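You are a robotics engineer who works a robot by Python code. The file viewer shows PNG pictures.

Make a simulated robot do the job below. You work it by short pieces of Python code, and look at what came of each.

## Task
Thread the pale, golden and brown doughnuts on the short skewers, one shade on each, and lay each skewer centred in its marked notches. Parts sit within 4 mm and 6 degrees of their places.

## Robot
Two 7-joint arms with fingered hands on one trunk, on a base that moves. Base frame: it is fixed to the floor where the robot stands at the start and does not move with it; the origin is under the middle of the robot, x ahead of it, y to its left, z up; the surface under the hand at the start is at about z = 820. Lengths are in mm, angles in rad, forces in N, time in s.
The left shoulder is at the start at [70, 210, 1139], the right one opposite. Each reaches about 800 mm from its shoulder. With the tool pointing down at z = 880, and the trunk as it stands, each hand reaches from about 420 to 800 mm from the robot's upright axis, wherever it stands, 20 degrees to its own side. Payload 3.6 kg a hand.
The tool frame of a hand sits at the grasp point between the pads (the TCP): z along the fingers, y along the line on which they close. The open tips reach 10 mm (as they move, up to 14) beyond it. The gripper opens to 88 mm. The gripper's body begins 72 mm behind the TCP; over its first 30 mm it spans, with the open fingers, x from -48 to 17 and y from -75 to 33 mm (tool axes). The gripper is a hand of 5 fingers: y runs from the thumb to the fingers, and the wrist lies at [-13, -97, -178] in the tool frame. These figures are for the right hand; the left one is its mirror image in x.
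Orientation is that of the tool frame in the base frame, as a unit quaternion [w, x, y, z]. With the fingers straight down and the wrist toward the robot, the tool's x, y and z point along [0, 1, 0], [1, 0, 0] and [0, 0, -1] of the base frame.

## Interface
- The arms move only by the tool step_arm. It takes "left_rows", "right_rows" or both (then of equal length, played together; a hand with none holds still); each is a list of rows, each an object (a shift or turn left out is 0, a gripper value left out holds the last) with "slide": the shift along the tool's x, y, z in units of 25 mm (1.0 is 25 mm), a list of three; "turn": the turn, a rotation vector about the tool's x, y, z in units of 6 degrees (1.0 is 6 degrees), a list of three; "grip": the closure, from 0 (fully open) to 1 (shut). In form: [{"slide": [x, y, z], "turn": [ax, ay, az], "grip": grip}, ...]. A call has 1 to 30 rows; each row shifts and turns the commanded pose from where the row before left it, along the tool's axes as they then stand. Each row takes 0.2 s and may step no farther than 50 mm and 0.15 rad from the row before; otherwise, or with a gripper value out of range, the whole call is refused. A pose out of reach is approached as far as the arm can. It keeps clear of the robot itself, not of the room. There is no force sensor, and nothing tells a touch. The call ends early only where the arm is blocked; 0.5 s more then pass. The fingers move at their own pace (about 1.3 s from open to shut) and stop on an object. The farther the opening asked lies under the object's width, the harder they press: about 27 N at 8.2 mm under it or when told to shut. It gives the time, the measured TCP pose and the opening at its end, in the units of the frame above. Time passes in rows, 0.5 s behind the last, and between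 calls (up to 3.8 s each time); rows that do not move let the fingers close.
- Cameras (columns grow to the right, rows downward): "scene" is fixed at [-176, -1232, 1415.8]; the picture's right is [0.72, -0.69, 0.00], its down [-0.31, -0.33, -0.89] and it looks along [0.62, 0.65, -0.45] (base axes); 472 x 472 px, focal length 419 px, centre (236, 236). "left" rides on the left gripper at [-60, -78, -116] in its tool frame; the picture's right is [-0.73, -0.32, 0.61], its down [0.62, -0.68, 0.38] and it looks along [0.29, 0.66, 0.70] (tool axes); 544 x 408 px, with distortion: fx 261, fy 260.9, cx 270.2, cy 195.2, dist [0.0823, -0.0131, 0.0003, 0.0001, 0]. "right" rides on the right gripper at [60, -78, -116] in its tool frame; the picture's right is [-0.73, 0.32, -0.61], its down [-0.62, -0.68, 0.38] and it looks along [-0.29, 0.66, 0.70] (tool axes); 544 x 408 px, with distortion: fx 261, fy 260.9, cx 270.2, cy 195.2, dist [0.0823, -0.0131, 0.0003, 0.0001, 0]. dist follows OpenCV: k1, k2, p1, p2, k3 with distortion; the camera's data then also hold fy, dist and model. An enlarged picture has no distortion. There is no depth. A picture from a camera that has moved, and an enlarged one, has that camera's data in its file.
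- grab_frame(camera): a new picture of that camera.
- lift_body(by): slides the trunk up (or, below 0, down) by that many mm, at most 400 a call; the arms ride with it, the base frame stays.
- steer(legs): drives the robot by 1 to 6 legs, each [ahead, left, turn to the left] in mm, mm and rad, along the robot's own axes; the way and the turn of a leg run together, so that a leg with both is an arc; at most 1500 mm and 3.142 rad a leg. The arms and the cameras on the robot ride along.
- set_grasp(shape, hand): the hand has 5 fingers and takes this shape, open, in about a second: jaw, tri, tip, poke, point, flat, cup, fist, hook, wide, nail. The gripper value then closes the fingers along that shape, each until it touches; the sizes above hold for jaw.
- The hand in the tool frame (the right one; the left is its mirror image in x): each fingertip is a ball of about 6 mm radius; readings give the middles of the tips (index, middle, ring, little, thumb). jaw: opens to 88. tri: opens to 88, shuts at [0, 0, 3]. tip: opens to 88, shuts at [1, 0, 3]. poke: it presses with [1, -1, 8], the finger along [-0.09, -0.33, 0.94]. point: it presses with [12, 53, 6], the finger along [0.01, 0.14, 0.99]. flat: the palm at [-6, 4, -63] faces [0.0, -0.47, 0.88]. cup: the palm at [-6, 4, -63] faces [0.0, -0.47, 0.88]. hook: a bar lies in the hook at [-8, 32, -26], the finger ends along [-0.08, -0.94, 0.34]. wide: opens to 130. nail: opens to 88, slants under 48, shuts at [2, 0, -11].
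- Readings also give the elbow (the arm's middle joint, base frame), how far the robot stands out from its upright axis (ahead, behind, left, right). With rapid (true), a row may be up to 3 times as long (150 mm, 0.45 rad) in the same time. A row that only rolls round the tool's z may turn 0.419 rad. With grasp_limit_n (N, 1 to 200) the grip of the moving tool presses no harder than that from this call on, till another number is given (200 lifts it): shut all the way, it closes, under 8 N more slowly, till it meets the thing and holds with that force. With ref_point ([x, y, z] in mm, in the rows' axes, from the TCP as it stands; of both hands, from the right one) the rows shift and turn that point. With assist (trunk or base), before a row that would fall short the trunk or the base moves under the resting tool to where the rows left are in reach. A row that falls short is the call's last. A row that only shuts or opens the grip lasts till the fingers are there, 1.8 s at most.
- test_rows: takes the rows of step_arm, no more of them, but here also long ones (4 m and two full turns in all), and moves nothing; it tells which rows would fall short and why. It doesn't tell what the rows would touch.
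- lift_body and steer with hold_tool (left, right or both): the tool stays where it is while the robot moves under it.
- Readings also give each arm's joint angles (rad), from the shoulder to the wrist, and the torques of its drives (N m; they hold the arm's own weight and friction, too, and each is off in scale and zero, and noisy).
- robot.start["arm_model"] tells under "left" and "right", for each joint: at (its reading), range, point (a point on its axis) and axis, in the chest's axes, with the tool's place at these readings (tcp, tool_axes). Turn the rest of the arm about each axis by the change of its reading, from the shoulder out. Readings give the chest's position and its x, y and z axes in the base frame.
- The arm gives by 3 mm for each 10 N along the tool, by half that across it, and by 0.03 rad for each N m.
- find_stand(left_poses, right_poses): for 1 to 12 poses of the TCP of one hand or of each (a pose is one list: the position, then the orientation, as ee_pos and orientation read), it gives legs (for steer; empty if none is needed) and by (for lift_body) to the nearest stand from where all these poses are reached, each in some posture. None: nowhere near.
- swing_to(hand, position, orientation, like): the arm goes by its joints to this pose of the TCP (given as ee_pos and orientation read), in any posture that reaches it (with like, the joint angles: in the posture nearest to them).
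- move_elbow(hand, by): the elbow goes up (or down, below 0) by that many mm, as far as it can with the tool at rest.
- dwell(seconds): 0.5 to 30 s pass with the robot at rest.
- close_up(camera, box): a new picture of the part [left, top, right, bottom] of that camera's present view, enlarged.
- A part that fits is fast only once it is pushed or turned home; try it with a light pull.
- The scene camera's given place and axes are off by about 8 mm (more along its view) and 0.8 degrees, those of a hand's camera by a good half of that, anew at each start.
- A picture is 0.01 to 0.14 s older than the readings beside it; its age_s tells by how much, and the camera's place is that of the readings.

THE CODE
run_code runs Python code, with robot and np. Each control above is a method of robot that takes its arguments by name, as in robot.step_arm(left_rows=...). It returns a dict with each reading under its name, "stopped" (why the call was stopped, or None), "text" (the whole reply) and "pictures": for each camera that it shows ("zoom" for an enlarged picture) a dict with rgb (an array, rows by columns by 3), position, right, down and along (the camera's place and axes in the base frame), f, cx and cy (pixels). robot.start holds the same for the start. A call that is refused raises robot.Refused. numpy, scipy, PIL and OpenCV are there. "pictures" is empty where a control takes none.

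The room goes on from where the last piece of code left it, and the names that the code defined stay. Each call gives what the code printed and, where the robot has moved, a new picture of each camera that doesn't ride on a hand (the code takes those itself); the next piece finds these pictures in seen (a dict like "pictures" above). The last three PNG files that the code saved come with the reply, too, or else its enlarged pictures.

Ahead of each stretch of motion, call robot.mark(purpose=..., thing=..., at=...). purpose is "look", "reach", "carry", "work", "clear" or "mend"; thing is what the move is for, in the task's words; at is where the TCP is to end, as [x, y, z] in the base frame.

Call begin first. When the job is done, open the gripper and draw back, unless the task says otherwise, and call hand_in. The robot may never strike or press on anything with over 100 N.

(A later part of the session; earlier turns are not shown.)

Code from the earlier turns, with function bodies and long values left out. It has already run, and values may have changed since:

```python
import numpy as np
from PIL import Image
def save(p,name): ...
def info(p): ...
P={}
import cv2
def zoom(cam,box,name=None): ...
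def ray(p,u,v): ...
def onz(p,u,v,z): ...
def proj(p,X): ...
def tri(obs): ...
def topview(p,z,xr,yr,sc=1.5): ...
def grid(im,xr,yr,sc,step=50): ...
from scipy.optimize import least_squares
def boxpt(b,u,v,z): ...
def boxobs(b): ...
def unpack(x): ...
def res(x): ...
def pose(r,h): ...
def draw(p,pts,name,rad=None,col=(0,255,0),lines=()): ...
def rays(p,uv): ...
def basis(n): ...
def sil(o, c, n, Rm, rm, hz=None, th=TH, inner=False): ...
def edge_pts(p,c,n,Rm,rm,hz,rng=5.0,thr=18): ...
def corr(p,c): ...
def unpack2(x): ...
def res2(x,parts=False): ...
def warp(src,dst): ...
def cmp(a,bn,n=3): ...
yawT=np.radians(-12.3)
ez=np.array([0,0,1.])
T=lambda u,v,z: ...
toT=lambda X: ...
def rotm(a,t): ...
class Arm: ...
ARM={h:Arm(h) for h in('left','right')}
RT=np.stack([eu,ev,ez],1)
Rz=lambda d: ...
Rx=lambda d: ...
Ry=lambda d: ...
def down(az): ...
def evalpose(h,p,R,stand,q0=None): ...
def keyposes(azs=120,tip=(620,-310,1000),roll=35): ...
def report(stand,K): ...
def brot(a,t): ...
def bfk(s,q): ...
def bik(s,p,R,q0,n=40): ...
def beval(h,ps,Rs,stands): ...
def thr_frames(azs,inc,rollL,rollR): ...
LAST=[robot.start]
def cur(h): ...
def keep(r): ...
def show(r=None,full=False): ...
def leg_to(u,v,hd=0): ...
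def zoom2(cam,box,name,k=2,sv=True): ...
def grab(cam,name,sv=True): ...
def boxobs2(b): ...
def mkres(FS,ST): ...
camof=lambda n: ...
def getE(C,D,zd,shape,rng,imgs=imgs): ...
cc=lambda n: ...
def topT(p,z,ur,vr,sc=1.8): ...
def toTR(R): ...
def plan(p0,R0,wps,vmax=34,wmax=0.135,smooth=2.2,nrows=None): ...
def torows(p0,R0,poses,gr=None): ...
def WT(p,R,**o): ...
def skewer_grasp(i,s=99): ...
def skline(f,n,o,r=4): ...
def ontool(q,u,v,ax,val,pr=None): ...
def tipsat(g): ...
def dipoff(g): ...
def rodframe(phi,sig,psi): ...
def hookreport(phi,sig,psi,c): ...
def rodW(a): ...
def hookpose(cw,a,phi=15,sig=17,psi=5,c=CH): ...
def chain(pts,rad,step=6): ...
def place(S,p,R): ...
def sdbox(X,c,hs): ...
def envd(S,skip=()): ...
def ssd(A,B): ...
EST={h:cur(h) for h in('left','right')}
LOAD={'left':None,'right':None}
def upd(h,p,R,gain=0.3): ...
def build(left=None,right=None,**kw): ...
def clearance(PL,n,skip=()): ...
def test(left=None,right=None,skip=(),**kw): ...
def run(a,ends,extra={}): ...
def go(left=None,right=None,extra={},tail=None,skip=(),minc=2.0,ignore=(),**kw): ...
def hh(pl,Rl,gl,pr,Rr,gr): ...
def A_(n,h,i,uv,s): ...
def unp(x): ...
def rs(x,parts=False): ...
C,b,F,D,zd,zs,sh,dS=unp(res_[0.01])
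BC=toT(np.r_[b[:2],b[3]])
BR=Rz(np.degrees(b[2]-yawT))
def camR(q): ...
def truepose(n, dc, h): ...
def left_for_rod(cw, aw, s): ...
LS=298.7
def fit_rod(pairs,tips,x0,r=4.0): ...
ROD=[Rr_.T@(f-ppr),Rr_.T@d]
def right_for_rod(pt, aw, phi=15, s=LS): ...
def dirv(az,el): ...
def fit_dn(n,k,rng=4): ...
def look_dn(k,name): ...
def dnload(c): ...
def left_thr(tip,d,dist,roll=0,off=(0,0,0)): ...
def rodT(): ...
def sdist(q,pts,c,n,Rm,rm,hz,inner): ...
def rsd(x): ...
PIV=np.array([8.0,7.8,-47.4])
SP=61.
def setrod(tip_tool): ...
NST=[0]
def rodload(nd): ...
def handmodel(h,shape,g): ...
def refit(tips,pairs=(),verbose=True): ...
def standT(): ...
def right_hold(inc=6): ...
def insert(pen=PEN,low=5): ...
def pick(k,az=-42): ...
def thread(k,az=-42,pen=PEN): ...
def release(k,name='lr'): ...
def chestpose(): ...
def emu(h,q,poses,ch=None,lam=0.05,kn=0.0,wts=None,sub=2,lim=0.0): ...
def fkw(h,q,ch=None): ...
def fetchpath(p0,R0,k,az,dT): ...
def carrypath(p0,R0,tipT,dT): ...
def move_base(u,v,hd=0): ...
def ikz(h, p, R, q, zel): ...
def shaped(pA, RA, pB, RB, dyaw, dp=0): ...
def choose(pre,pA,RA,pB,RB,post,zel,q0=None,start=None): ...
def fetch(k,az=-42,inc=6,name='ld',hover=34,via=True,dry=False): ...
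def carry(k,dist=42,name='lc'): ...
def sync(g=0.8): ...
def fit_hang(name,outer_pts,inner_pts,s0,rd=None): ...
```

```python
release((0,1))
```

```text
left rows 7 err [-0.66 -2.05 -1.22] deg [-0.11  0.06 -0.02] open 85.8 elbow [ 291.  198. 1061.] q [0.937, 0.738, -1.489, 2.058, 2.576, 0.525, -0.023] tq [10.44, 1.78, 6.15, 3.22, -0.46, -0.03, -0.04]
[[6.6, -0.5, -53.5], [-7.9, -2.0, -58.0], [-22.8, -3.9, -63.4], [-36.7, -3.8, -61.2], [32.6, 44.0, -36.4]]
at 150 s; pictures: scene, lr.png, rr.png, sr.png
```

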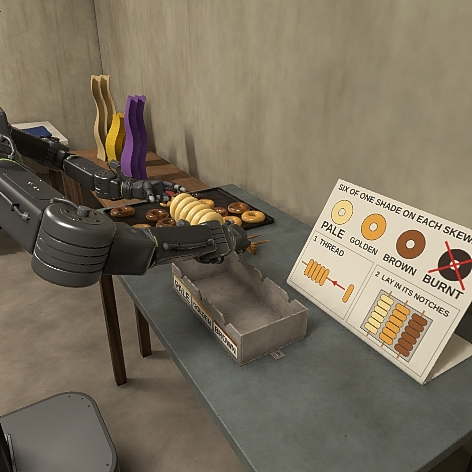

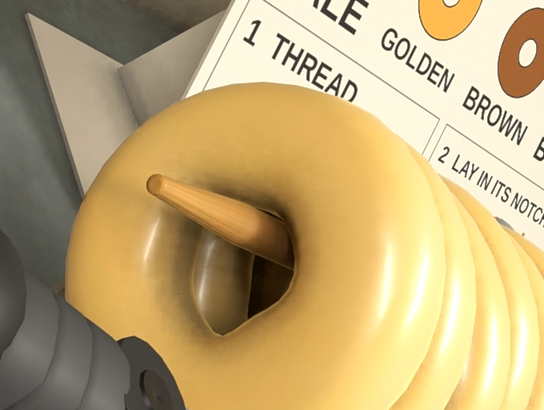

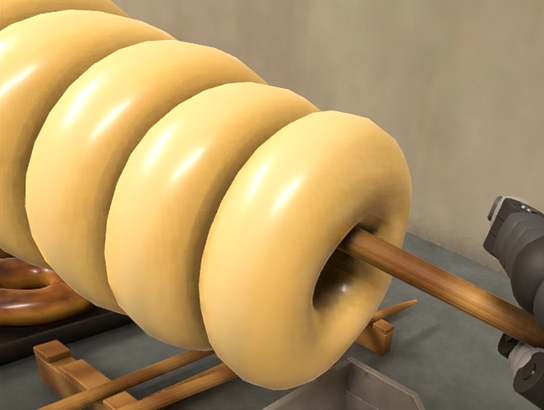

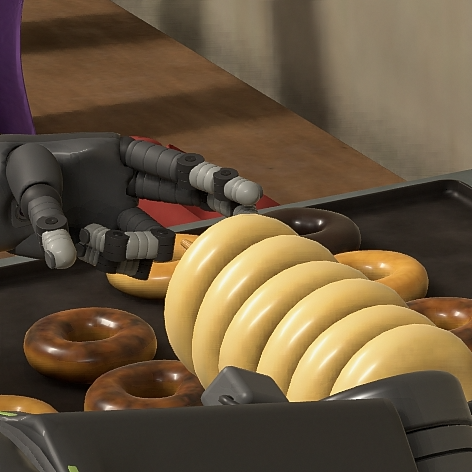

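```python
refit([('lr',155,185),('sr',183,242)],[('rr',(475,284),(475,317))])
h1=fit_hang('rr',[(199,270),(215,210),(260,145),(330,111),(375,122),(405,160),(412,200),(398,270),(355,345),(285,390),(240,378),(208,335)],[(313,300),(322,268),(320,310)],126)
h6=fit_hang('lr',[(66,270),(80,200),(130,130),(200,88),(270,82),(350,102),(410,150),(445,230),(440,290),(410,360)],[(294,250),(285,295),(250,320),(222,335),(198,305),(193,270)],250)
LOAD['right']=rodload(6)
bx=lambda u,v,z: BC+BR@np.array([u,v,z])
W_,Hh,Hn,tw,pitch=b[4],b[6],b[7],b[8],b[9]; print(W_,Hh,Hn,tw,pitch,BC,np.degrees(b[2]-yawT))
NV={'pale':pitch,'golden':0,'brown':-pitch}; aB=BR@np.array([-1.,0,0]); ZL=Hn+4
sc_=(h1[0]+h6[0])/2; print('stack centre s',sc_)
for sh_ in NV:
  for phi in (-30,-15,0,15):
    p_,R_=right_for_rod(bx(0,NV[sh_],ZL),aB,phi,s=sc_); S=place(handmodel('right','hook',1),RT@p_,RT@R_); e=envd(S)
    So=place(handmodel('right','hook',0),RT@p_,RT@R_); eo=envd(So)
    S2=place(handmodel('right','hook',1),RT@(p_-40*aB),RT@R_)
    stands=[(u0,NV[sh_]+BC[1]+dv,0,1205) for u0 in (150,195) for dv in (250,150,50,-50)]
    m=beval('right',[p_,p_+[0,0,90]],[R_,R_],stands).min(1)
    print(sh_,phi,'sign %.0f box %.0f table %.0f | open box %.0f table %.0f| back40 sign %.0f'%(e['sign'],e['box'],e['table'],eo['box'],eo['table'],envd(S2)['sign']),'wrist',np.round(p_+R_@[-13,-97,-178]),m)
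```

```text
tip moved (tool) [-1.23 -1.23  0.56] pivot [  7.26   6.59 -46.46] slant 26.9 yaw 5.7 s at pivot 59.1 res 0.81 tipT [ 511.15 -262.36 1016.67] elev 5.6
rr s 128.5 side -0.4 down 9.1 tilt yaw -0.4 pitch 2.9 rms 0.43
lr s 255.3 side -0.3 down 8.7 tilt yaw 4.9 pitch -3.6 rms 0.88
166.77458916629183 76.45581201458064 57.04882704580497 3.0630045397994077 104.76725026480136 [ 525.06 -552.56  821.81] -0.6558827938974133
stack centre s 191.90632798858547
pale -30 sign 20 box 6 table 16 | open box 6 table -3| back40 sign -7 wrist [ 745. -477. 1025.] [-0.15 -0.02 -0.03 -0.53  0.02  0.08  0.1   0.06]
pale -15 sign 3 box 6 table 18 | open box 6 table 4| back40 sign -32 wrist [ 745. -517. 1011.] [-0.24  0.01  0.06  0.03  0.01  0.11  0.16  0.17]
pale 0 sign -9 box 6 table 23 | open box 6 table 11| back40 sign -44 wrist [ 744. -551.  987.] [-0.6   0.    0.08  0.08 -0.11  0.1   0.19  0.24]
pale 15 sign -25 box 6 table 27 | open box 6 table 19| back40 sign -60 wrist [ 744. -577.  954.] [-1.67 -0.5   0.   -0.   -0.54  0.04  0.16  0.22]
golden -30 sign 10 box 6 table 16 | open box 6 table -3| back40 sign -25 wrist [ 744. -582. 1025.] [-0.14  0.   -0.02 -0.47  0.03  0.08  0.1   0.06]
golden -15 sign 4 box 6 table 18 | open box 6 table 4| back40 sign -31 wrist [ 743. -622. 1011.] [-0.23  0.02  0.06  0.04  0.02  0.11  0.16  0.17]
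golden 0 sign -8 box 6 table 23 | open box 6 table 11| back40 sign -43 wrist [ 743. -656.  987.] [-0.57  0.    0.08  0.08 -0.1   0.1   0.19  0.24]
golden 15 sign -24 box 6 table 27 | open box 6 table 19| back40 sign -59 wrist [ 743. -681.  954.] [-1.58 -0.47  0.    0.02 -0.52  0.04  0.16  0.22]
brown -30 sign 11 box 6 table 16 | open box 6 table -3| back40 sign -24 wrist [ 743. -687. 1025.] [-0.13  0.    0.   -0.4   0.03  0.08  0.1   0.06]
brown -15 sign 5 box 6 table 18 | open box 6 table 4| back40 sign -30 wrist [ 742. -727. 1011.] [-0.22  0.02  0.07  0.05  0.02  0.11  0.17  0.18]
brown 0 sign -7 box 6 table 23 | open box 6 table 11| back40 sign -42 wrist [ 742. -761.  987.] [-0.55  0.    0.09  0.09 -0.09  0.11  0.2   0.24]
brown 15 sign -23 box 6 table 27 | open box 6 table 19| back40 sign -58 wrist [ 742. -786.  954.] [-1.62 -0.44  0.01  0.03 -0.5   0.05  0.16  0.23]
at 150 s; pictures: none, as the robot has not moved
```

```python
aB=BR@np.array([1.,0,0])
for phi in (0,10):
    p_,R_=right_for_rod(bx(0,NV['pale'],ZL),aB,phi,s=sc_); e=envd(place(handmodel('right','hook',1),RT@p_,RT@R_)); eo=envd(place(handmodel('right','hook',0),RT@p_,RT@R_))
    print(phi,p_,'wrist',p_+R_@[-13,-97,-178],'cam',p_+R_@[60,-82,-122],{k:round(v) for k,v in e.items()},round(eo['table']))
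    stands=[(u0,v0,hd,1205) for u0 in (-160,-100,-40,25) for v0 in (-300,-205,-100,0) for hd in (0,-20,-40)]
    m=beval('right',[p_,p_+[0,0,100],p_-40*aB],[R_]*3,stands).min(1).reshape(4,4,3)
    for i,u0 in enumerate((-160,-100,-40,25)): print(u0,' | '.join(' '.join('%5.2f'%v for v in row) for row in m[i]))
print(LAST[0]['right_joint angles'])
```

```text
0 [ 407.39 -440.6   837.82] wrist [ 308.23 -344.22  986.62] cam [ 399.54 -352.97  969.98] {'table': 23, 'rim': 186, 'tray': 195, 'dn': 205, 'rack': 161, 'box': 6, 'sign': 282} 11
-160 -0.79 -0.98 -1.14 | -0.20 -1.33 -0.76 | -0.72  0.09  0.06 |  0.04  0.07 -0.08
-100 -0.92 -1.02 -1.40 | -0.87 -0.54 -1.31 | -0.98  0.06  0.07 | -0.14 -0.05  0.14
-40 -0.93 -0.93 -1.18 | -2.06 -0.56 -0.65 | -1.11 -0.04  0.09 | -0.28 -0.21  0.07
25 -0.79 -0.73 -0.82 | -3.32 -0.46 -0.48 | -1.60 -0.58  0.02 | -0.14 -0.30  0.06
10 [ 407.29 -449.31  837.53] wrist [ 308.44 -326.25  965.38] cam [ 399.71 -338.03  950.52] {'table': 26, 'rim': 162, 'tray': 171, 'dn': 183, 'rack': 148, 'box': 6, 'sign': 284} 16
-160 -0.55 -0.93 -1.67 |  0.02 -0.23 -0.87 | -1.73  0.07 -0.43 | -0.40  0.01 -0.26
-100 -0.64 -0.87 -1.46 | -0.04 -0.27 -0.62 | -2.04  0.05  0.01 | -0.69 -0.25  0.05
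-40 -0.64 -0.73 -1.07 | -0.10 -0.22 -0.43 | -2.50  0.04  0.02 | -0.88 -1.14  0.08
25 -0.53 -0.51 -0.65 | -0.05 -0.08 -0.18 | -2.40  0.05  0.04 | -0.90 -1.28  0.09
[0.897, 1.37, -1.288, 1.799, 2.335, -0.237, -0.494]
at 150 s; pictures: none, as the robot has not moved
```

```python
phi=5
p_,R_=right_for_rod(bx(0,NV['pale'],ZL),aB,phi,s=sc_); print('hand dir',R_@[0,.602,.798])
stands=[(u0,v0,hd,zc) for u0 in (-160,-80,0,80) for v0 in (-400,-300,-200,-100,0,100) for hd in (0,-25,-50,-75) for zc in (1205,1330)]
pp=[];RR=[]
for u0,v0,hd,zc in stands:
    Rc=Rz(hd); pp.append((np.array([p_,p_+[0,0,90]])-[u0,v0,zc])@Rc); RR.append(Rc.T@np.array([R_,R_]))
pp=np.concatenate(pp);RR=np.concatenate(RR); best=None
for q0 in ([0.9,1.37,-1.29,1.8,2.3,-0.24,-0.5],[0.9,1.37,-1.29,1.8,0.5,-0.7,1.8],[0.5,0.6,-1.0,1.8,0.0,-0.8,2.2],[0.9,1.37,-1.29,1.8,2.6,0.7,-0.5]):
    q,e,m,pts=bik(ARM['right'],pp,RR,np.array(q0)); m2=m.reshape(-1,2).min(1); q2=q.reshape(-1,2,7)[:,0]; el=pts.reshape(-1,2,7,3)[:,0,3]
    print('seed',q0)
    for i in np.argsort(-m2)[:8]: print('  ',stands[i],round(m2[i],2),q2[i],np.round(el[i]))
```

```text
hand dir [ 0.4  -0.67 -0.62]
seed [0.9, 1.37, -1.29, 1.8, 2.3, -0.24, -0.5]
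   (-160, 0, 0, 1330) 0.35 [ 0.34  0.14  0.23  1.04  2.39  0.84 -1.42] [ 197. -258. -277.]
   (-80, 0, -25, 1330) 0.33 [ 0.42 -0.02 -0.25  0.96  2.4   0.86 -1.34] [ 220. -198. -269.]
   (0, 0, -25, 1330) 0.3 [ 0.14  0.11 -0.26  1.37  2.5   0.95 -1.43] [ 141. -235. -299.]
   (-160, -100, 0, 1330) 0.28 [ 0.29 -0.02  0.12  1.15  2.25  0.99 -1.31] [ 185. -207. -286.]
   (80, -100, -25, 1330) 0.25 [-0.21  0.01 -0.31  1.71  2.29  1.02 -1.39] [  32. -205. -306.]
   (80, 0, -50, 1330) 0.25 [ 0.25  0.03 -0.65  1.28  2.54  0.89 -1.46] [ 166. -200. -293.]
   (80, -100, -50, 1330) 0.24 [ 0.06 -0.08 -0.71  1.39  2.33  0.99 -1.4 ] [ 110. -166. -303.]
   (-80, 0, 0, 1330) 0.23 [ 0.03  0.2   0.16  1.41  2.55  0.96 -1.42] [ 107. -276. -299.]
seed [0.9, 1.37, -1.29, 1.8, 0.5, -0.7, 1.8]
   (80, 100, -50, 1330) 0.36 [ 0.6   0.22 -1.01  1.01 -0.27 -0.79  1.91] [ 254. -254. -243.]
   (-80, 100, 0, 1330) 0.31 [ 0.19  0.83 -0.55  1.2  -0.11 -0.92  2.27] [ 134. -427. -209.]
   (0, 100, 0, 1330) 0.3 [-0.15  0.96 -0.41  1.47 -0.16 -0.97  2.42] [  68. -454. -189.]
   (-160, 100, 0, 1330) 0.29 [ 0.56  0.66 -0.73  0.74 -0.09 -0.78  2.19] [ 222. -382. -205.]
   (0, 100, -25, 1330) 0.26 [ 0.43  0.51 -0.74  1.16 -0.25 -0.9   2.03] [ 205. -343. -243.]
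   (80, 100, -25, 1330) 0.25 [ 0.18  0.68 -0.64  1.45 -0.27 -0.94  2.07] [ 137. -389. -241.]
   (80, -100, -25, 1330) 0.25 [-0.21  0.03 -0.32  1.71 -0.84 -1.03  1.76] [  33. -209. -307.]
   (80, -100, -50, 1330) 0.24 [ 0.11 -0.03 -0.79  1.39 -0.76 -1.04  1.8 ] [ 123. -179. -302.]
seed [0.5, 0.6, -1.0, 1.8, 0.0, -0.8, 2.2]
   (80, 100, -50, 1330) 0.37 [ 0.57  0.2  -0.92  1.01 -0.3  -0.77  1.85] [ 248. -248. -249.]
   (-160, 100, 0, 1330) 0.29 [ 0.5   0.58 -0.45  0.74 -0.23 -0.76  2.06] [ 218. -368. -219.]
   (-80, 100, 0, 1330) 0.29 [ 0.09  0.65 -0.19  1.2  -0.25 -0.89  2.02] [ 121. -392. -243.]
   (0, 100, 0, 1330) 0.28 [-0.24  0.68 -0.02  1.47 -0.26 -0.91  2.05] [  41. -402. -240.]
   (80, 0, -25, 1330) 0.28 [-0.09  0.24 -0.25  1.64 -0.58 -0.97  1.73] [  69. -275. -302.]
   (0, 100, -25, 1330) 0.28 [ 0.36  0.43 -0.55  1.16 -0.32 -0.87  1.9 ] [ 194. -325. -258.]
   (80, 0, -50, 1330) 0.27 [ 0.32  0.11 -0.81  1.28 -0.52 -0.95  1.81] [ 185. -223. -286.]
   (80, 100, -25, 1330) 0.27 [ 0.09  0.56 -0.42  1.45 -0.32 -0.89  1.9 ] [ 121. -363. -263.]
seed [0.9, 1.37, -1.29, 1.8, 2.6, 0.7, -0.5]
   (-160, 0, 0, 1330) 0.39 [ 0.35  0.08  0.32  1.04  2.34  0.81 -1.47] [ 201. -245. -277.]
   (0, 0, -25, 1330) 0.32 [ 0.13  0.05 -0.19  1.37  2.47  0.91 -1.49] [ 137. -220. -301.]
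   (-80, 0, -25, 1330) 0.3 [ 0.41 -0.05 -0.19  0.96  2.36  0.84 -1.38] [ 218. -190. -269.]
   (-80, 0, 0, 1330) 0.29 [ 0.05  0.13  0.25  1.41  2.51  0.91 -1.5 ] [ 112. -256. -302.]
   (-160, 100, 0, 1330) 0.29 [ 0.51  0.24  0.52  0.74  2.35  0.58 -1.6 ] [ 235. -296. -245.]
   (-160, 100, 0, 1205) 0.28 [ 0.49  0.12  0.62  1.29  2.58  0.94 -2.08] [ 232. -264. -256.]
   (-160, -100, 0, 1330) 0.26 [ 0.3  -0.05  0.16  1.15  2.22  0.97 -1.33] [ 186. -200. -285.]
   (80, 0, -50, 1330) 0.26 [ 0.22 -0.01 -0.59  1.28  2.52  0.87 -1.51] [ 160. -192. -294.]
at 150 s; pictures: none, as the robot has not moved
```

```python
aB=BR@np.array([-1.,0,0])
def lay_poses(shade,sc,phi=0,tilt=12,h0=52):
    v=NV[shade]; up=np.array([0,0,1.])
    piv=bx(0,v,ZL)+(SP-sc)*aB                     # final place of the rod point in the fist
    A=right_for_rod(piv+(h0+30)*up,aB*np.cos(.03)+up*np.sin(.03),phi,s=SP)
    B=right_for_rod(piv+h0*up,aB,phi,s=SP)
    Ln=sc-SP+W_/2-1.5; t=np.radians(tilt); at=aB*np.cos(t)-up*np.sin(t)
    Cc=right_for_rod(piv+Ln*aB-Ln*at,at,phi,s=SP)
    Dd=(Cc[0]+(piv-(piv+Ln*aB-Ln*at)),Cc[1])
    return A,B,Cc,Dd
for phi in (0,7,15):
  for tilt in (10,14):
    ps=lay_poses('pale',sc_,phi,tilt)
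    o=[]
    for p_,R_ in ps:
        e=envd(place(handmodel('right','hook',1),RT@p_,RT@R_)); o.append((round(e['sign']),round(e['box'])))
    eo=envd(place(handmodel('right','hook',0),RT@ps[-1][0],RT@ps[-1][1]))
    stands=[(u0,v0,0,1205) for u0 in (170,195) for v0 in (-300,-370,-440,-500)]
    print(phi,tilt,o,{k:round(eo[k]) for k in('sign','box','table')},beval('right',[p for p,_ in ps],[R for _,R in ps],stands).min(1))
pL=bx(W_/2+60,NV['pale'],ZL+2.5)
print(beval('left',[pL,pL+[-40,0,0],pL+[0,150,100]],[down(-90)]*3,stands).min(1))
```

```text
0 10 [(27, 56), (17, 37), (36, 17), (15, 6)] {'sign': 15, 'box': 6, 'table': 12} [0.03 0.1  0.14 0.15 0.09 0.15 0.2  0.22]
0 14 [(27, 56), (17, 37), (55, 28), (24, 6)] {'sign': 24, 'box': 6, 'table': 13} [0.03 0.1  0.14 0.15 0.09 0.15 0.2  0.22]
7 10 [(21, 58), (9, 38), (26, 21), (5, 5)] {'sign': 5, 'box': 5, 'table': 16} [0.01 0.09 0.14 0.16 0.07 0.15 0.2  0.23]
7 14 [(21, 58), (9, 38), (45, 32), (14, 5)] {'sign': 14, 'box': 5, 'table': 17} [0.01 0.09 0.14 0.16 0.07 0.15 0.2  0.23]
15 10 [(12, 61), (1, 40), (15, 25), (-6, 4)] {'sign': -6, 'box': 4, 'table': 22} [-0.1   0.06  0.13  0.16  0.04  0.13  0.19  0.23]
15 14 [(12, 61), (1, 40), (33, 36), (2, 4)] {'sign': 2, 'box': 4, 'table': 22} [-0.1   0.06  0.13  0.16  0.04  0.13  0.19  0.23]
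[0.44 0.41 0.36 0.29 0.47 0.43 0.38 0.31]
at 150 s; pictures: none, as the robot has not moved
```

```python
import inspect
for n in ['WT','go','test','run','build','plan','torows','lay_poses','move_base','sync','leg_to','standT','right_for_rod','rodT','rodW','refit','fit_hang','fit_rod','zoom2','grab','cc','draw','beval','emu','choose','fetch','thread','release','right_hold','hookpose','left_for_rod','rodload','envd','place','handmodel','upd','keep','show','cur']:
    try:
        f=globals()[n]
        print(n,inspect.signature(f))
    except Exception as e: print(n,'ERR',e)
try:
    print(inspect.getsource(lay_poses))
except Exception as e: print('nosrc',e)
show(True)
```

```text
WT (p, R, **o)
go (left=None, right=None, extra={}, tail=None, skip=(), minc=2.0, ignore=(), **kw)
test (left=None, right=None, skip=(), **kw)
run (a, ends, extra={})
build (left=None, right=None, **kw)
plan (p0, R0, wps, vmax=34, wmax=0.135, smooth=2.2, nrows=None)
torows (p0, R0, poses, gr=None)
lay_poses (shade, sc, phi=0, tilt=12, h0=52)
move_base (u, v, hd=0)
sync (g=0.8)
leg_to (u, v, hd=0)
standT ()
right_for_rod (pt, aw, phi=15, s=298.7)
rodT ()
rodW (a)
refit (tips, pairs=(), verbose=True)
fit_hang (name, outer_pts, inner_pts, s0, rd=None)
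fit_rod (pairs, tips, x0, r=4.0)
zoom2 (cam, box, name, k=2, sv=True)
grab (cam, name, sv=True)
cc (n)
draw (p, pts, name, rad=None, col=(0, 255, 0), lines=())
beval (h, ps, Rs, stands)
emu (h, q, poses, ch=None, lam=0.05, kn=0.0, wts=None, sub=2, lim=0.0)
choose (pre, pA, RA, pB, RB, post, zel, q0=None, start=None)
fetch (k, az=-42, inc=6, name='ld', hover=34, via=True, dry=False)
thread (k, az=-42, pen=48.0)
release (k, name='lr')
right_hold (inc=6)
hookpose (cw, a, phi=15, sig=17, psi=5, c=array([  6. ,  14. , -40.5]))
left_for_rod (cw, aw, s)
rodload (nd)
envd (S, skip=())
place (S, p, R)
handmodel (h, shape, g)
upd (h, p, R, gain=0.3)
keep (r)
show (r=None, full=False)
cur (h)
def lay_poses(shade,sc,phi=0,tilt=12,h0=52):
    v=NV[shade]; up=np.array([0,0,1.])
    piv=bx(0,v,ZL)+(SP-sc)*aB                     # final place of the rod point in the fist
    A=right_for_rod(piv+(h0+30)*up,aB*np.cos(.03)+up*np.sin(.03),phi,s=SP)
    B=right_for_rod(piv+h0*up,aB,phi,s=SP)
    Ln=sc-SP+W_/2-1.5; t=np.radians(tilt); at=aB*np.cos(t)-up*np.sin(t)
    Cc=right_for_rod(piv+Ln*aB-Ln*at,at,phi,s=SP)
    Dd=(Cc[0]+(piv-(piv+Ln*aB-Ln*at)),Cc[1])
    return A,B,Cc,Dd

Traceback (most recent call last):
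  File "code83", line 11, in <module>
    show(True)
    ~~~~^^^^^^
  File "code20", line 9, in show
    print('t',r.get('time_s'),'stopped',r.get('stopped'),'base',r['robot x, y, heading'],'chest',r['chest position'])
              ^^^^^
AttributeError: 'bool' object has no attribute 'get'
at 150 s; pictures: none, as the robot has not moved
```

```python
show(LAST[0],True)
```

```text
t 150.3 stopped None base [-18.2, -206.1, -0.2] chest [-16.7, -201.8, 1205.6]
  left T [ 508.04 -237.42 1015.3 ] open 85.8 elbowT [ 291.  198. 1061.] q [0.937, 0.738, -1.489, 2.058, 2.576, 0.525, -0.023]
    tips [[-7.3, 48.3, 1.3], [8.1, 50.0, 3.7], [21.0, -6.0, -47.1], [30.1, -6.8, -52.3], [-0.4, -49.8, 0.8]] tq [10.44, 1.78, 6.15, 3.22, -0.46, -0.03, -0.04]
  right T [ 549.87 -478.55  949.9 ] open 0.0 elbowT [ 177. -703. 1157.] q [0.897, 1.37, -1.288, 1.799, 2.335, -0.237, -0.494]
    tips [[6.6, -0.5, -53.5], [-7.9, -2.0, -58.0], [-22.8, -3.9, -63.4], [-36.7, -3.8, -61.2], [32.6, 44.0, -36.4]] tq [9.39, 6.79, 7.03, 1.49, 0.37, 0.46, 0.27]
at 150 s; pictures: none, as the robot has not moved
```

```python
zoom2('scene',[0,0,472,472],'sA',k=1)
grab('left','lA'); grab('right','rA')
print(P['sA']['rgb'].shape)
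```

```text
(472, 472, 3)
at 150 s; pictures: sA.png, lA.png, rA.png
```

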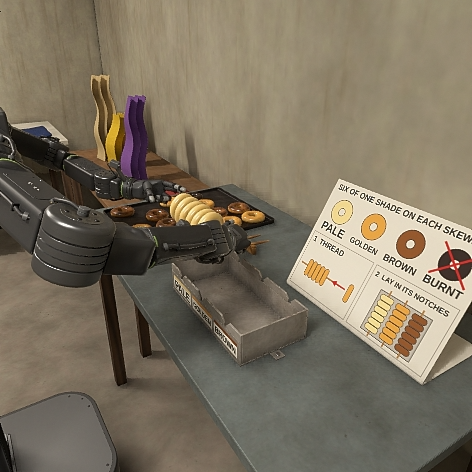

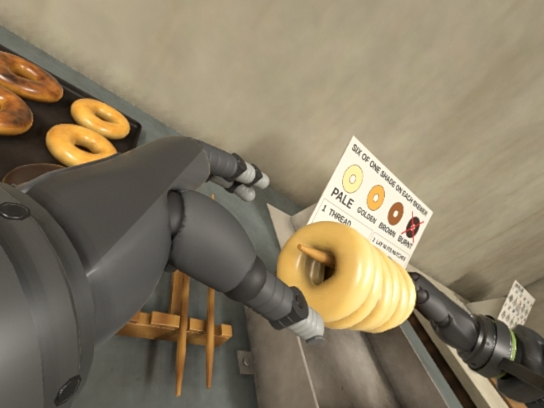

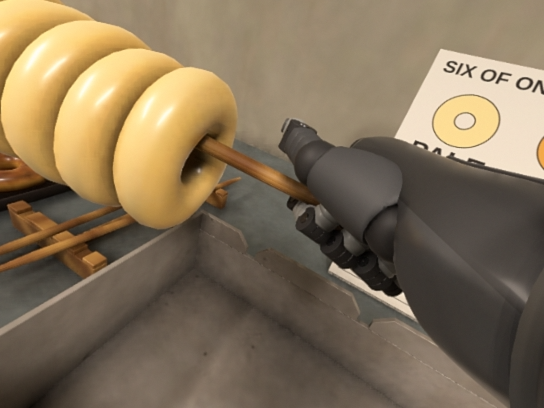

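```python
up=np.array([0,0,1.])
def lay_pose(shade,sc,h,tilt,phi=0):
    # pivot h above its final place, rod tipped down by tilt; the rod point over the near wall stays over it
    piv=bx(0,NV[shade],ZL)+(SP-sc)*aB; Ln=sc-SP+W_/2-1.5; t=np.radians(tilt); at=aB*np.cos(t)-up*np.sin(t)
    return right_for_rod(piv+Ln*aB*(1-np.cos(t))*0.6+h*up,at,phi,s=SP)
def lay_seq(shade,sc,tilt=14):
    Ln=sc-SP+W_/2-1.5
    A=lay_pose(shade,sc,96,-1); B=lay_pose(shade,sc,64,4); Cc=lay_pose(shade,sc,Ln*np.sin(np.radians(tilt)),tilt)
    Dd=(lay_pose(shade,sc,0,0)[0]+lay_pose(shade,sc,0,0)[1]@PIV-Cc[1]@PIV,Cc[1])
    return A,B,Cc,Dd
print(ROD[0]+SP*ROD[1],PIV)
SEQ=lay_seq('pale',sc_)
for p,R in SEQ:
    S=place(handmodel('right','hook',1.0),RT@p,RT@R); print(p,{k:round(v,1) for k,v in envd(S).items() if v<70})
st=standT(); print(st)
for v0 in(-420,-450,-480):
    sh=np.array([st[0]-195,st[1]-v0,0])
    wr=[(*EST['right'],dict(t=3))]+[WT(SEQ[0][0]+sh,SEQ[0][1])]
    tipT,dT=rodT()
    wl=[(EST['left'][0]+RT@dT*30,EST['left'][1],dict(v=24)),WT([st[0]+470,st[1]+170,1000],down(-90))]
    test(left=wl,right=wr)
    ps=plan(*EST['right'],wr+[WT(p+sh,R) for p,R in SEQ[1:]])[0]
    for kw in (dict(lim=.05),dict(lam=.15)):
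        o,w=emu('right',LAST[0]['right_joint angles'],ps,**kw); print(v0,round(w,1),o[-8],o[-1])
    a={'right_rows':torows(*EST['right'],ps[1::2]+[ps[-1]])}
    print(robot.test_rows(**a)['text'][:400])
print(ARM['right'].rg)
```

```text
[  8.97   6.76 -45.6 ] [  8.    7.8 -47.4]
[ 644.33 -454.99  934.04] {'box': np.float64(67.1), 'sign': np.float64(35.9)}
[ 647.99 -455.03  901.1 ] {'box': np.float64(43.4), 'sign': np.float64(32.1)}
[ 652.59 -455.08  887.74] {'box': np.float64(28.3), 'sign': np.float64(52.7)}
[ 656.73 -455.13  835.92] {'table': np.float64(27.8), 'box': np.float64(6.3), 'sign': np.float64(23.6)}
[  26.12 -205.25    0.  ]
rows 20 every row is in reach {}
-420 0.0 [   1.13    0.73   -1.31    1.51    2.08   -1.18   -0.69 1106.8 ] [   1.1     0.53   -1.48    1.39    1.88   -1.06   -0.95 1079.87]
-420 0.0 [   1.19    0.74   -1.39    1.51    2.13   -1.15   -0.71 1117.89] [   1.11    0.53   -1.5     1.39    1.9    -1.05   -0.96 1082.64]
every row is in reach
right fingertips at the last pose, as now bent (base frame): [[431.0, -341.0, 890.0], [445.0, -345.0, 891.0], [461.0, -349.0, 892.0], [474.0, -349.0, 887.0], [408.0, -293.0, 880.0]]
rows 20 every row is in reach {}
-450 0.0 [   1.15    0.68   -1.33    1.51    2.06   -1.15   -0.64 1105.67] [   1.11    0.46   -1.5     1.35    1.87   -1.04   -0.91 1077.73]
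-450 0.0 [   1.2     0.69   -1.41    1.51    2.12   -1.11   -0.67 1117.05] [   1.13    0.46   -1.53    1.35    1.89   -1.02   -0.92 1082.18]
every row is in reach
right fingertips at the last pose, as now bent (base frame): [[437.0, -311.0, 890.0], [452.0, -315.0, 890.0], [467.0, -319.0, 892.0], [480.0, -320.0, 887.0], [414.0, -264.0, 880.0]]
rows 20 every row is in reach {}
-480 0.0 [   1.16    0.63   -1.35    1.5     2.04   -1.12   -0.61 1104.89] [   1.12    0.38   -1.51    1.31    1.85   -1.02   -0.87 1076.3 ]
-480 0.0 [   1.21    0.64   -1.43    1.5     2.1    -1.08   -0.63 1116.43] [   1.14    0.38   -1.55    1.31    1.89   -1.     -0.88 1082.1 ]
right hand would fall short: row 8, 9, 10, 11 (row 8: the arm would meet the other arm; short by 12.0 mm and 0.052 rad; the last pose is in reach with the trunk moved by 50.0 mm; with assist the robot looks for a place from which the rows are in reach)
right fingertips at the last pose, as now bent (base frame): [[444.0, -282.0, 890.0], [458.0, -286.0, 891.0], [473.0, -290.0, 892.0], [486.0, -291.
[[-1.15  2.97]
 [-0.4   2.57]
 [-2.57  2.57]
 [ 0.03  2.51]
 [-2.86  2.86]
 [-1.41  1.41]
 [-3.    3.  ]]
at 150 s; pictures: scene
```

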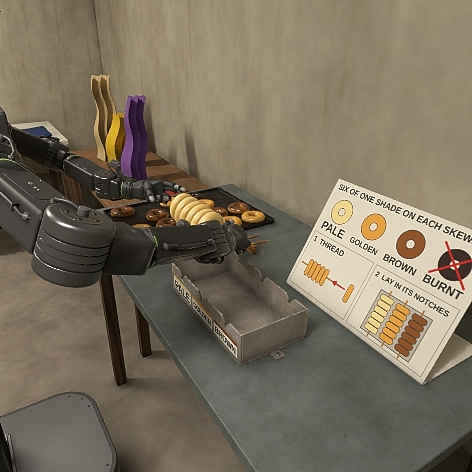

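```python
for n,q in P.items():
    if n[0]=='s' and 'rd' in q and q['rd'] and 'robot x, y, heading' in q['rd']:
        print(n,q['rd']['robot x, y, heading'],np.asarray(q['rgb']).shape,round(q['f']))
print([k for k in LAST[0].keys()])
print(robot.start['text'][:3000] if 'text' in robot.start else robot.start.keys())
```

```text
s3a [150.1, -225.4, -0.204] (944, 944, 3) 3951
s6 [150.1, -225.4, -0.204] (944, 944, 3) 3951
s14 [150.1, -225.4, -0.204] (944, 944, 3) 3951
s14b [150.1, -225.4, -0.204] (944, 944, 3) 4939
s15 [150.1, -225.4, -0.204] (944, 944, 3) 3293
s17 [150.1, -225.4, -0.204] (944, 944, 3) 4390
s18 [150.1, -225.4, -0.204] (944, 944, 3) 4939
s19 [150.1, -225.4, -0.204] (944, 944, 3) 4939
sc [150.1, -225.4, -0.204] (472, 472, 3) 2470
sr [-18.2, -206.1, -0.2] (472, 472, 3) 2470
sA [-18.2, -206.1, -0.2] (472, 472, 3) 419
['stopped', 'text', 'time_s', 'left_ee_pos', 'left_orientation', 'left_opening', 'left_shape', 'left_fingertips', 'left_joint angles', 'left_joint torques', 'left_elbow', 'right_ee_pos', 'right_orientation', 'right_opening', 'right_shape', 'right_fingertips', 'right_joint angles', 'right_joint torques', 'right_elbow', "left joints allow a turn about the tool's z of", 'trunk travel left (down, up)', 'robot x, y, heading', 'stands out', 'chest position', 'chest axes', 'pictures']
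time_s: 0.0
left_ee_pos: [469.4, 2.9, 1134.2]
left_orientation: [-0.001, 0.707, 0.707, 0.0]
left_opening: 87.5
left_shape: jaw
left_fingertips: [[-5.1, 48.3, 2.1], [8.1, 50.3, 2.9], [23.5, 49.7, 0.4], [36.2, 48.0, -16.9], [0.5, -49.7, 1.1]]
left_joint angles: [2.244, 0.391, -1.744, 1.89, 1.545, -1.41, 1.499]
left_joint torques: [11.65, 0.38, 5.57, -3.3, -0.49, 0.08, -0.04]
left_elbow: [301.7, 303.3, 1318.7]
right_ee_pos: [343.1, -390.8, 1078.0]
right_orientation: [0.0, 0.707, 0.707, 0.0]
right_opening: 87.6
right_shape: jaw
right_fingertips: [[5.3, 48.7, 2.4], [-8.7, 49.8, 2.6], [-22.5, 50.1, 0.3], [-35.5, 48.2, -16.3], [0.7, -49.6, 1.3]]
right_joint angles: [0.684, 2.347, -0.621, 2.351, 1.932, -0.698, 0.335]
right_joint torques: [0.75, 7.0, 4.76, -2.89, -0.13, 0.47, 0.07]
right_elbow: [-38.1, -439.1, 1310.5]
trunk travel left (down, up): [-675.0, 265.0]
robot x, y, heading: [-0.1, -0.4, 0.001]
stands out: [534.0, 267.0, 360.0, 514.0]
chest position: [0.7, 0.3, 1139.2]
chest axes: [[1.0, 0.0, -0.0008], [0.0, 1.0, 0.0006], [0.0008, -0.0006, 1.0]]
at 150 s; pictures: none, as the robot has not moved
```

```python
import os
print(sorted(os.listdir('.')))
print(list(P.keys()))
q=cc('sA')
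for u0 in (26,195):
  for du in (0,100,150,223):
    print(u0,du,proj(q,T(u0+du,-205,980))[0],proj(q,T(u0+du,-450,980))[0])
```

```text
['.link', '.mark', '.new', '.shown', 'a.png', 'b.png', 'c.png', 'e_l_tray2.png', 'e_r_tray2.png', 'e_s_tray2.png', 'l10f.png', 'l11.png', 'l12.png', 'l13.png', 'l13b.png', 'l14.png', 'l15.png', 'l16.png', 'l17.png', 'l18.png', 'l19.png', 'l2.png', 'l2z.png', 'l5.png', 'l7z.png', 'l8.png', 'l9f.png', 'l9r.png', 'l9z.png', 'lA.png', 'l_fing.png', 'l_rack1.png', 'l_tray1.png', 'l_tray2.png', 'l_tray3.png', 'l_tri.png', 'lc.png', 'ld.png', 'left.png', 'li.png', 'lr.png', 'now.json', 'pics', 'printed.txt', 'r10z.png', 'r11.png', 'r12.png', 'r13.png', 'r14.png', 'r15.png', 'r17.png', 'r18.png', 'r19.png', 'r2.png', 'r2z.png', 'r3.png', 'r3a.png', 'r3b.png', 'r3c.png', 'r3z.png', 'r4.png', 'r4z.png', 'r5.png', 'r5z.png', 'r6l.png', 'r6z10.png', 'r6z5.png', 'r7.png', 'r8.png', 'r9z.png', 'rA.png', 'r_box.png', 'r_box1.png', 'r_box2.png', 'r_box3.png', 'r_fing.png', 'r_rack.png', 'r_rack2.png', 'r_rack4.png', 'r_spine.png', 'r_tray.png', 'r_tray2.png', 'rc.png', 'right.png', 'rr.png', 's14.png', 's14b.png', 's15.png', 's17.png', 's18.png', 's19.png', 's3a.png', 's6.png', 'sA.png', 's_box1.png', 's_box2.png', 's_box3.png', 's_fing.png', 's_fing1.png', 's_rack3.png', 's_tray2.png', 'sc.png', 'sr.png', 'v_l_rack1.png', 'v_r_box3.png', 'v_r_rack4.png']
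['left0', 'right0', 'rack0', 'r_rack', 'r_box', 'r_tray', 's_tray', 's_box1', 's_box2', 's_box3', 'r_box1', 'r_box2', 'r_rack2', 'l_tray1', 'l_tray2', 's_tray2', 'l_fing', 'r_fing', 's_fing', 'r_tray2', 'scene0', 'r_spine', 's_rack3', 'left1', 'right1', 'l_rack1', 'l_tray3', 'r_box3', 'r_rack4', 's_fing1', 'l_tri', 'l2', 'r2', 'r2z', 'l2z', 'r3z', 'r3', 'r3a', 'r3b', 's3a', 'r3c', 'r4', 'r4z', 'r5', 'r5z', 'l5', 'r6z5', 'r6z10', 's6', 'r6l', 'l7z', 'r7', 'r8', 'l8', 'l9z', 'r9z', 'l9f', 'l9r', 'l10f', 'r10z', 'l11', 'r11', 'r12', 'l12', 'r13', 'l13', 'l13b', 'r14', 'l14', 's14', 's14b', 'l15', 'r15', 's15', 'l16', 'l17', 'r17', 's17', 'l18', 'r18', 's18', 'l19', 'r19', 's19', 'ld', 'lc', 'sc', 'rc', 'li', 'lr', 'rr', 'sr', 'lg', 'sA', 'lA', 'rA']
26 0 [-32.97 244.5 ] [-27.61 296.59]
26 100 [ 15.29 234.57] [ 31.4  281.33]
26 150 [ 37.74 229.95] [ 58.38 274.36]
26 223 [ 68.69 223.58] [ 95.12 264.86]
195 0 [ 45.99 228.25] [ 68.23 271.81]
195 100 [ 87.17 219.78] [116.81 259.25]
195 150 [106.43 215.82] [139.21 253.46]
195 223 [133.1  210.33] [169.89 245.53]
at 150 s; pictures: none, as the robot has not moved
```

```python
st=standT(); V0=-440
sh=np.array([st[0]-195,st[1]-V0,0])
tipT,dT=rodT()
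wr=[(*EST['right'],dict(t=3)),WT(SEQ[0][0]+sh+[-6,0,10],SEQ[0][1],w=0.12)]
wl=[(EST['left'][0]+RT@dT*30,EST['left'][1],dict(v=24)),WT([st[0]+470,st[1]+155,1000],down(-90),grip=0.66),WT([st[0]+470,st[1]+155,1000],down(-90),t=3)]
test(left=wl,right=wr)
robot.mark(purpose='carry',thing='skewer with the pale doughnuts',at=T(*SEQ[3][0]).tolist())
go(left=wl,right=wr,minc=10)
print(rodT())
grab('left','lA'); grab('right','rA')
```

```text
rows 23 every row is in reach {}
clear {}
left rows 23 err [0.12 0.72 2.1 ] deg [-0.09 -0.24 -0.1 ] open 30.1 elbow [ 290.  243. 1164.] q [1.325, 0.934, -1.346, 1.805, 1.89, -1.157, -0.819] tq [12.42, 1.44, 6.78, 0.56, 0.34, 0.33, -0.03]
right rows 23 err [-0.14  0.36 -0.24] deg [-0.02  0.03 -0.16] open 0.0 elbow [ 371. -525. 1129.] q [1.292, 0.508, -1.513, 1.407, 2.164, -1.26, -0.759] tq [14.44, 0.44, 6.89, 1.51, 1.01, -0.13, 0.16]
(array([ 244.59, -211.52,  992.97]), array([-1.  ,  0.01,  0.02]))
at 156 s; pictures: scene, lA.png, rA.png
```

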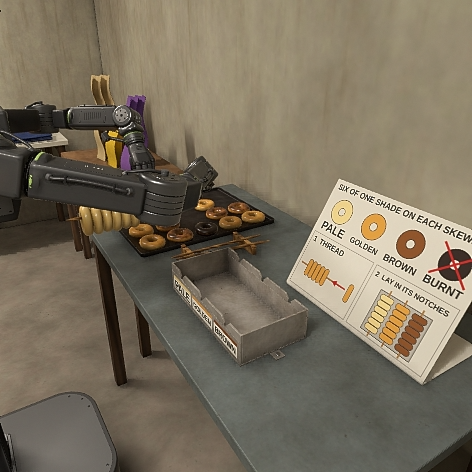

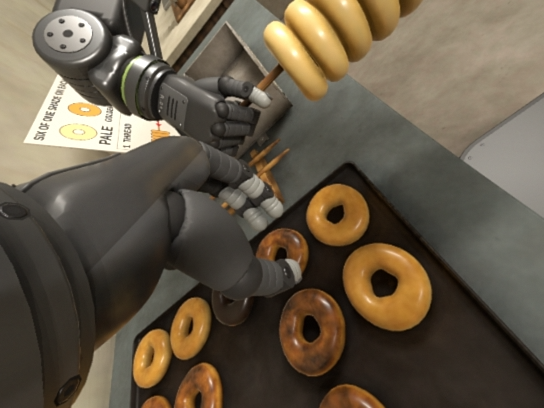

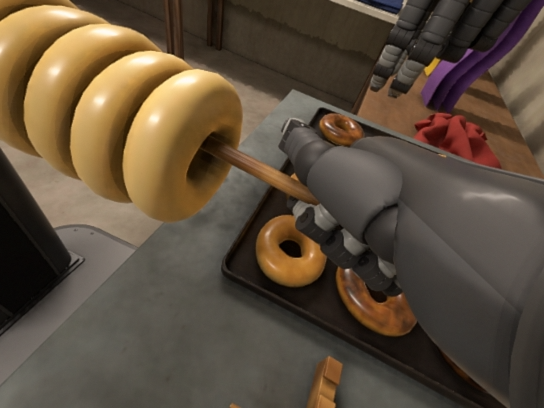

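```python
zoom2('scene',[60,120,240,300],'sB',k=2,sv=False); q=cc('sB')
pr_,Rr_=cur('right'); S=place(handmodel('right','hook',1.0),pr_,Rr_)
def drawS(q,S,name,lines=()):
    im=np.ascontiguousarray(np.asarray(q['rgb']).astype(np.uint8))
    for s in S:
        d=(s[:3]-q['position'])@np.array(q['along'])
        if d<30: continue
        uv=proj(q,s[:3])[0]
        if np.abs(uv).max()>3000: continue
        cv2.circle(im,tuple(int(round(x*16)) for x in uv),int(s[3]*q['f']/d*16),(0,255,0),1,cv2.LINE_AA,4)
    for L in lines:
        uv=proj(q,L); cv2.polylines(im,[np.round(uv*16).astype(np.int32)],False,(255,0,0),1,cv2.LINE_AA,4)
    Image.fromarray(im).save(name+'.png')
big=S[S[:,3]>24]; print(len(S),len(big)); print(np.round(np.c_[(big[:,:3]-pr_)@Rr_,big[:,3]]))
f=pr_+Rr_@ROD[0]; d=Rr_@ROD[1]
drawS(q,big,'a',lines=skline(f,f+LS*d,q['position']))
zoom2('left',[0,0,330,250],'lB',k=2,sv=False); q=cc('lB'); drawS(q,big,'b',lines=skline(f,f+LS*d,q['position']))
```

```text
108 5
[[ -13.  -66. -137.   44.]
 [ -13.  -76. -151.   49.]
 [ -13.  -87. -164.   53.]
 [ -13.  -97. -178.   58.]
 [  60.  -82. -122.   27.]]
at 156 s; pictures: a.png, b.png
```

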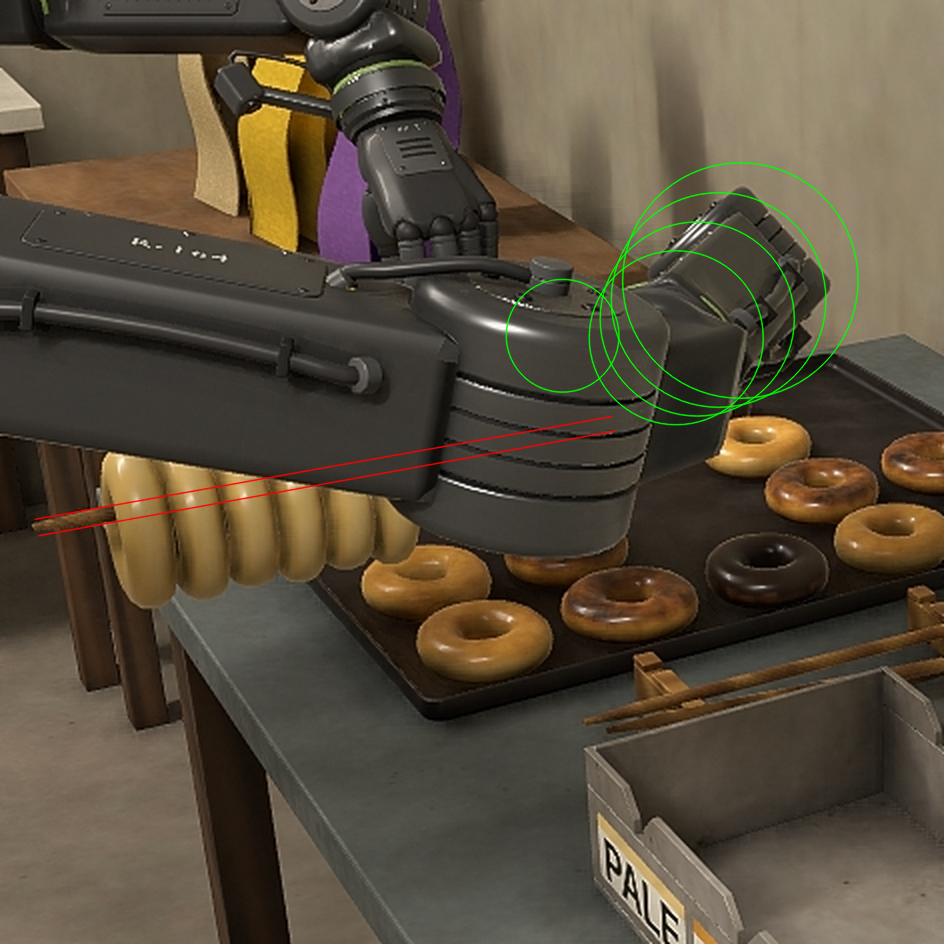

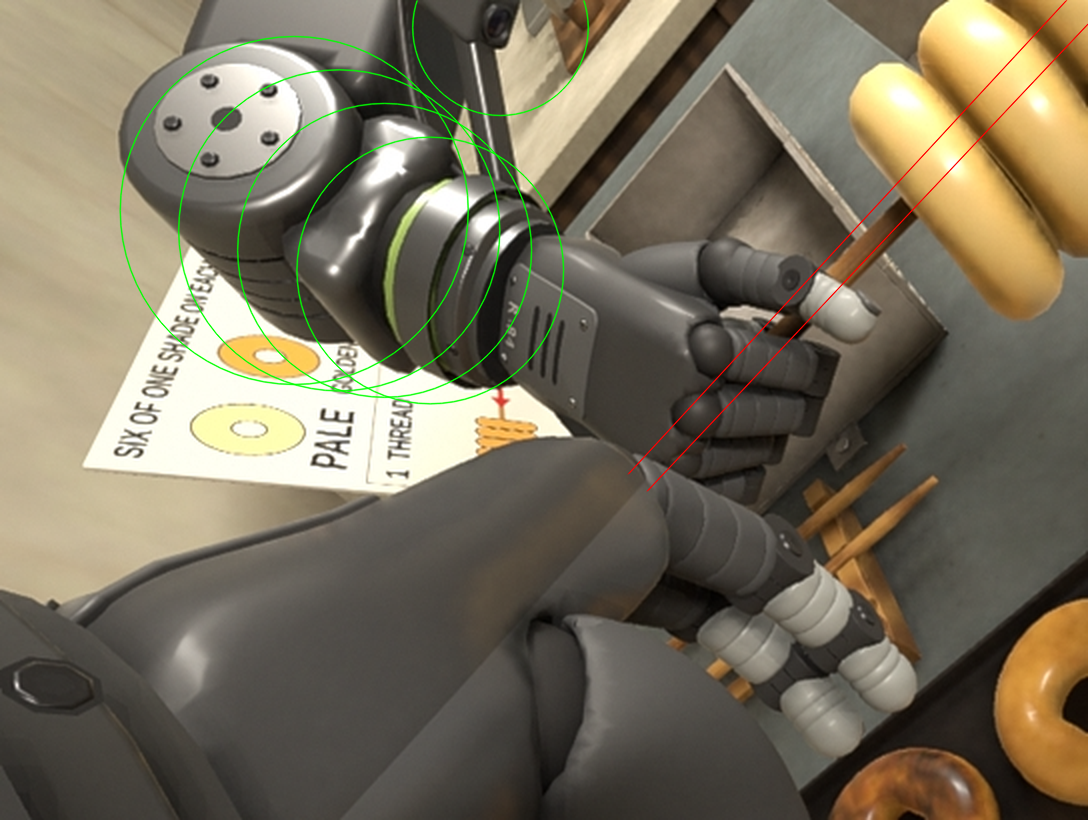

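```python
def wristgeo(h,qj,ch=None):
    pc,Rc=ch or chestpose(); pp,RR,pts,axs=ARM[h].fk(np.array(qj)); return Rc@pts.T+pc[:,None],Rc@axs.T,Rc@pp+pc,Rc@RR
pts,axs,pp,RR=wristgeo('right',LAST[0]['right_joint angles'])
W0=pr_+Rr_@np.array([-13,-97,-178.]); a6=axs[:,5]; print(toT(W0),toT(a6),toT(pts[:,5]),toT(pts[:,6]))
def cyl(c,a,r,h0,h1):
    e1=np.cross(a,ez); e1/=np.linalg.norm(e1); e2=np.cross(a,e1); th=np.linspace(0,2*np.pi,41)[:,None]
    return [c+h*a+r*(np.cos(th)*e1+np.sin(th)*e2) for h in (h0,h1)]
drawS(cc('lB'),[],'b',lines=cyl(W0,a6,38,-50,50)); drawS(cc('sB'),[],'a',lines=cyl(W0,a6,38,-50,50))
nS=Ry(29.5)@np.array([1,0,0.]); print(nS)
for p,R in SEQ:
    o,w=emu('right',LAST[0]['right_joint angles'],[(RT@(p+sh),RT@R)]*6,lim=.05)
    pts,axs,pp,RR=wristgeo('right',o[-1,:7]); a=toT(axs[:,5]); Wc=p+R@np.array([-13,-97,-178.])
    dc=-(Wc-[708.5,-519,824])@nS; an=abs(a@nS); print(Wc.round(),'centre',dc.round(1),'drum',(dc-an*52-40*np.sqrt(1-an*an)).round(1),an.round(2))
```

```text
[ 570.87 -316.49 1090.81] [ 0.49 -0.48 -0.73] [ 568.86 -316.96 1091.81] [ 546.   -283.74 1054.45]
[ 0.87  0.   -0.49]
[ 746. -551. 1081.] centre 93.9 drum 28.4 0.75
[ 737. -551. 1057.] centre 90.1 drum 24.6 0.76
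[ 713. -551. 1056.] centre 110.7 drum 45.1 0.82
[ 717. -551. 1005.] centre 81.6 drum 16.1 0.75
at 156 s; pictures: b.png, a.png
```

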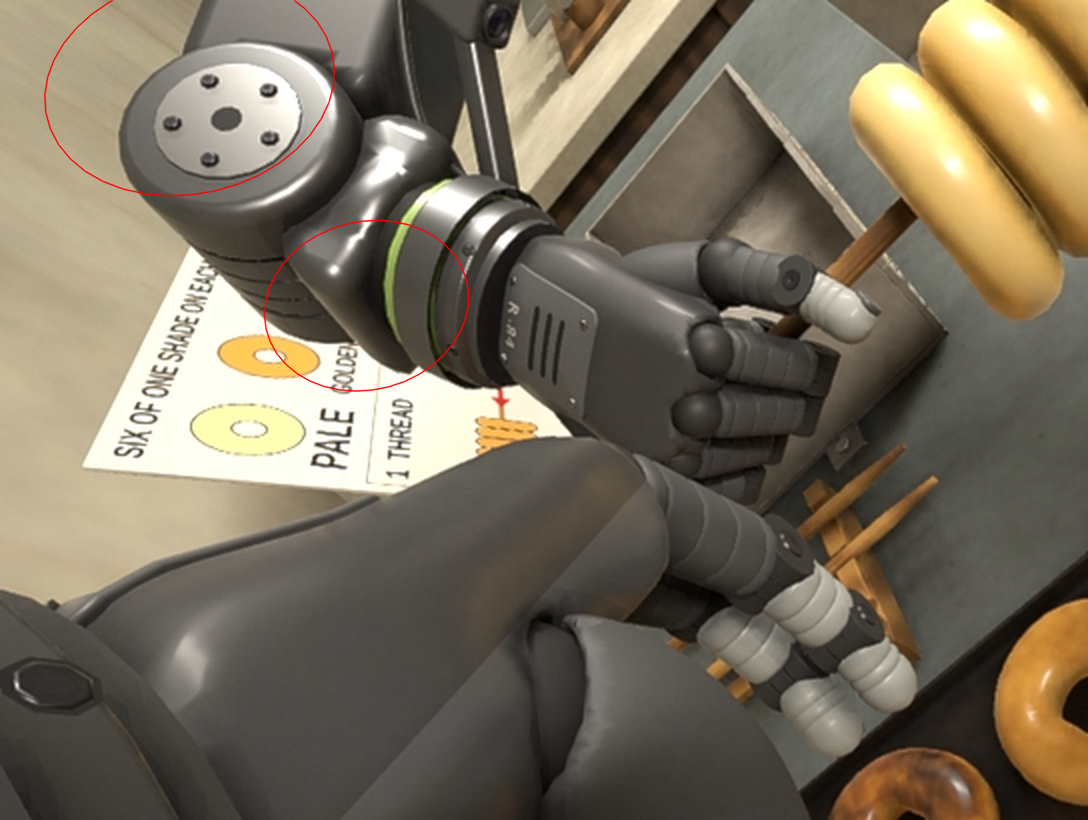

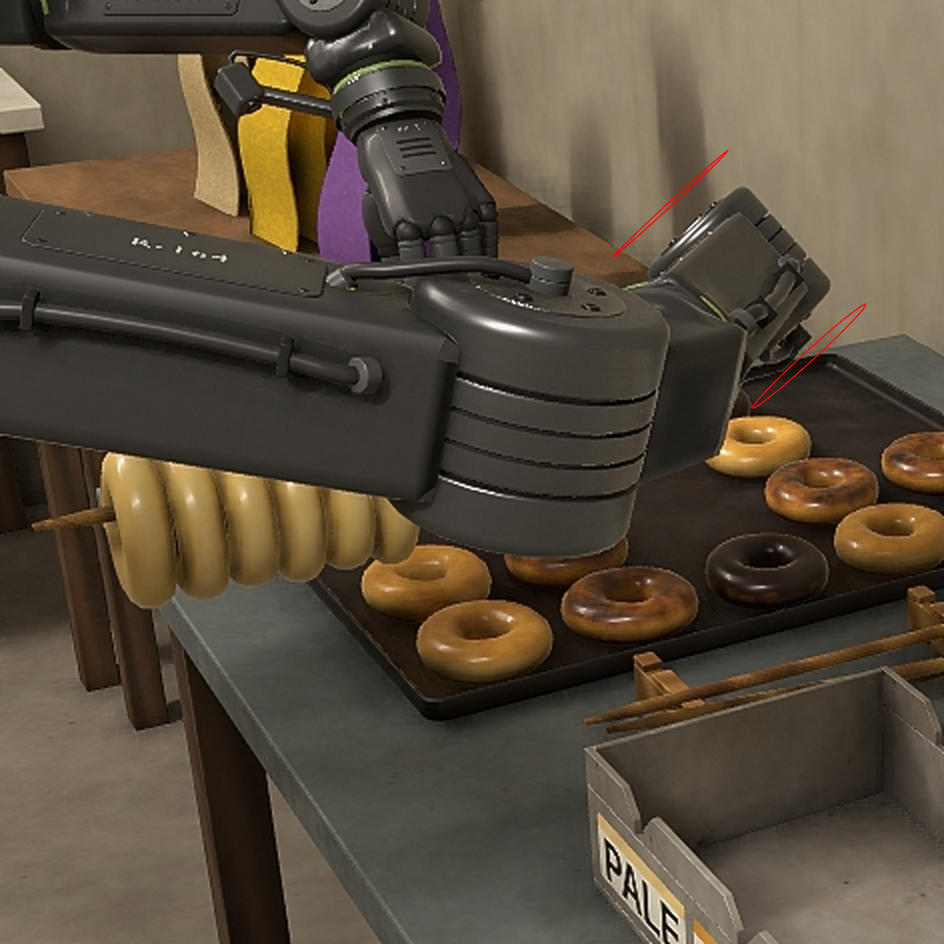

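```python
move_base(195,V0); sync()
print(rodT()); show()
grab('left','lA'); grab('right','rA')
```

```text
leg [167.15107179150894, -235.98871540869692, -0.014675497995302544]
left after drive [ 3.28 -6.4  -0.13]
right after drive [ 3.31 -4.92  0.24]
stand [ 193.13 -428.08    0.  ] -0.19047993385194492 None
(array([ 414.29, -443.17,  993.15]), array([-1.  ,  0.03,  0.02]))
t 158.8 stopped None base [97.5, -459.4, -0.218] chest [102.0, -459.6, 1208.7]
  left T [ 669.16 -287.75 1000.5 ] open 30.1 elbowT [ 468.    9. 1163.] q [1.325, 0.932, -1.346, 1.803, 1.888, -1.157, -0.82]
  right T [ 639.39 -455.85  944.2 ] open 0.0 elbowT [ 537. -764. 1129.] q [1.292, 0.506, -1.511, 1.405, 2.164, -1.262, -0.759]
at 159 s; pictures: scene, lA.png, rA.png
```

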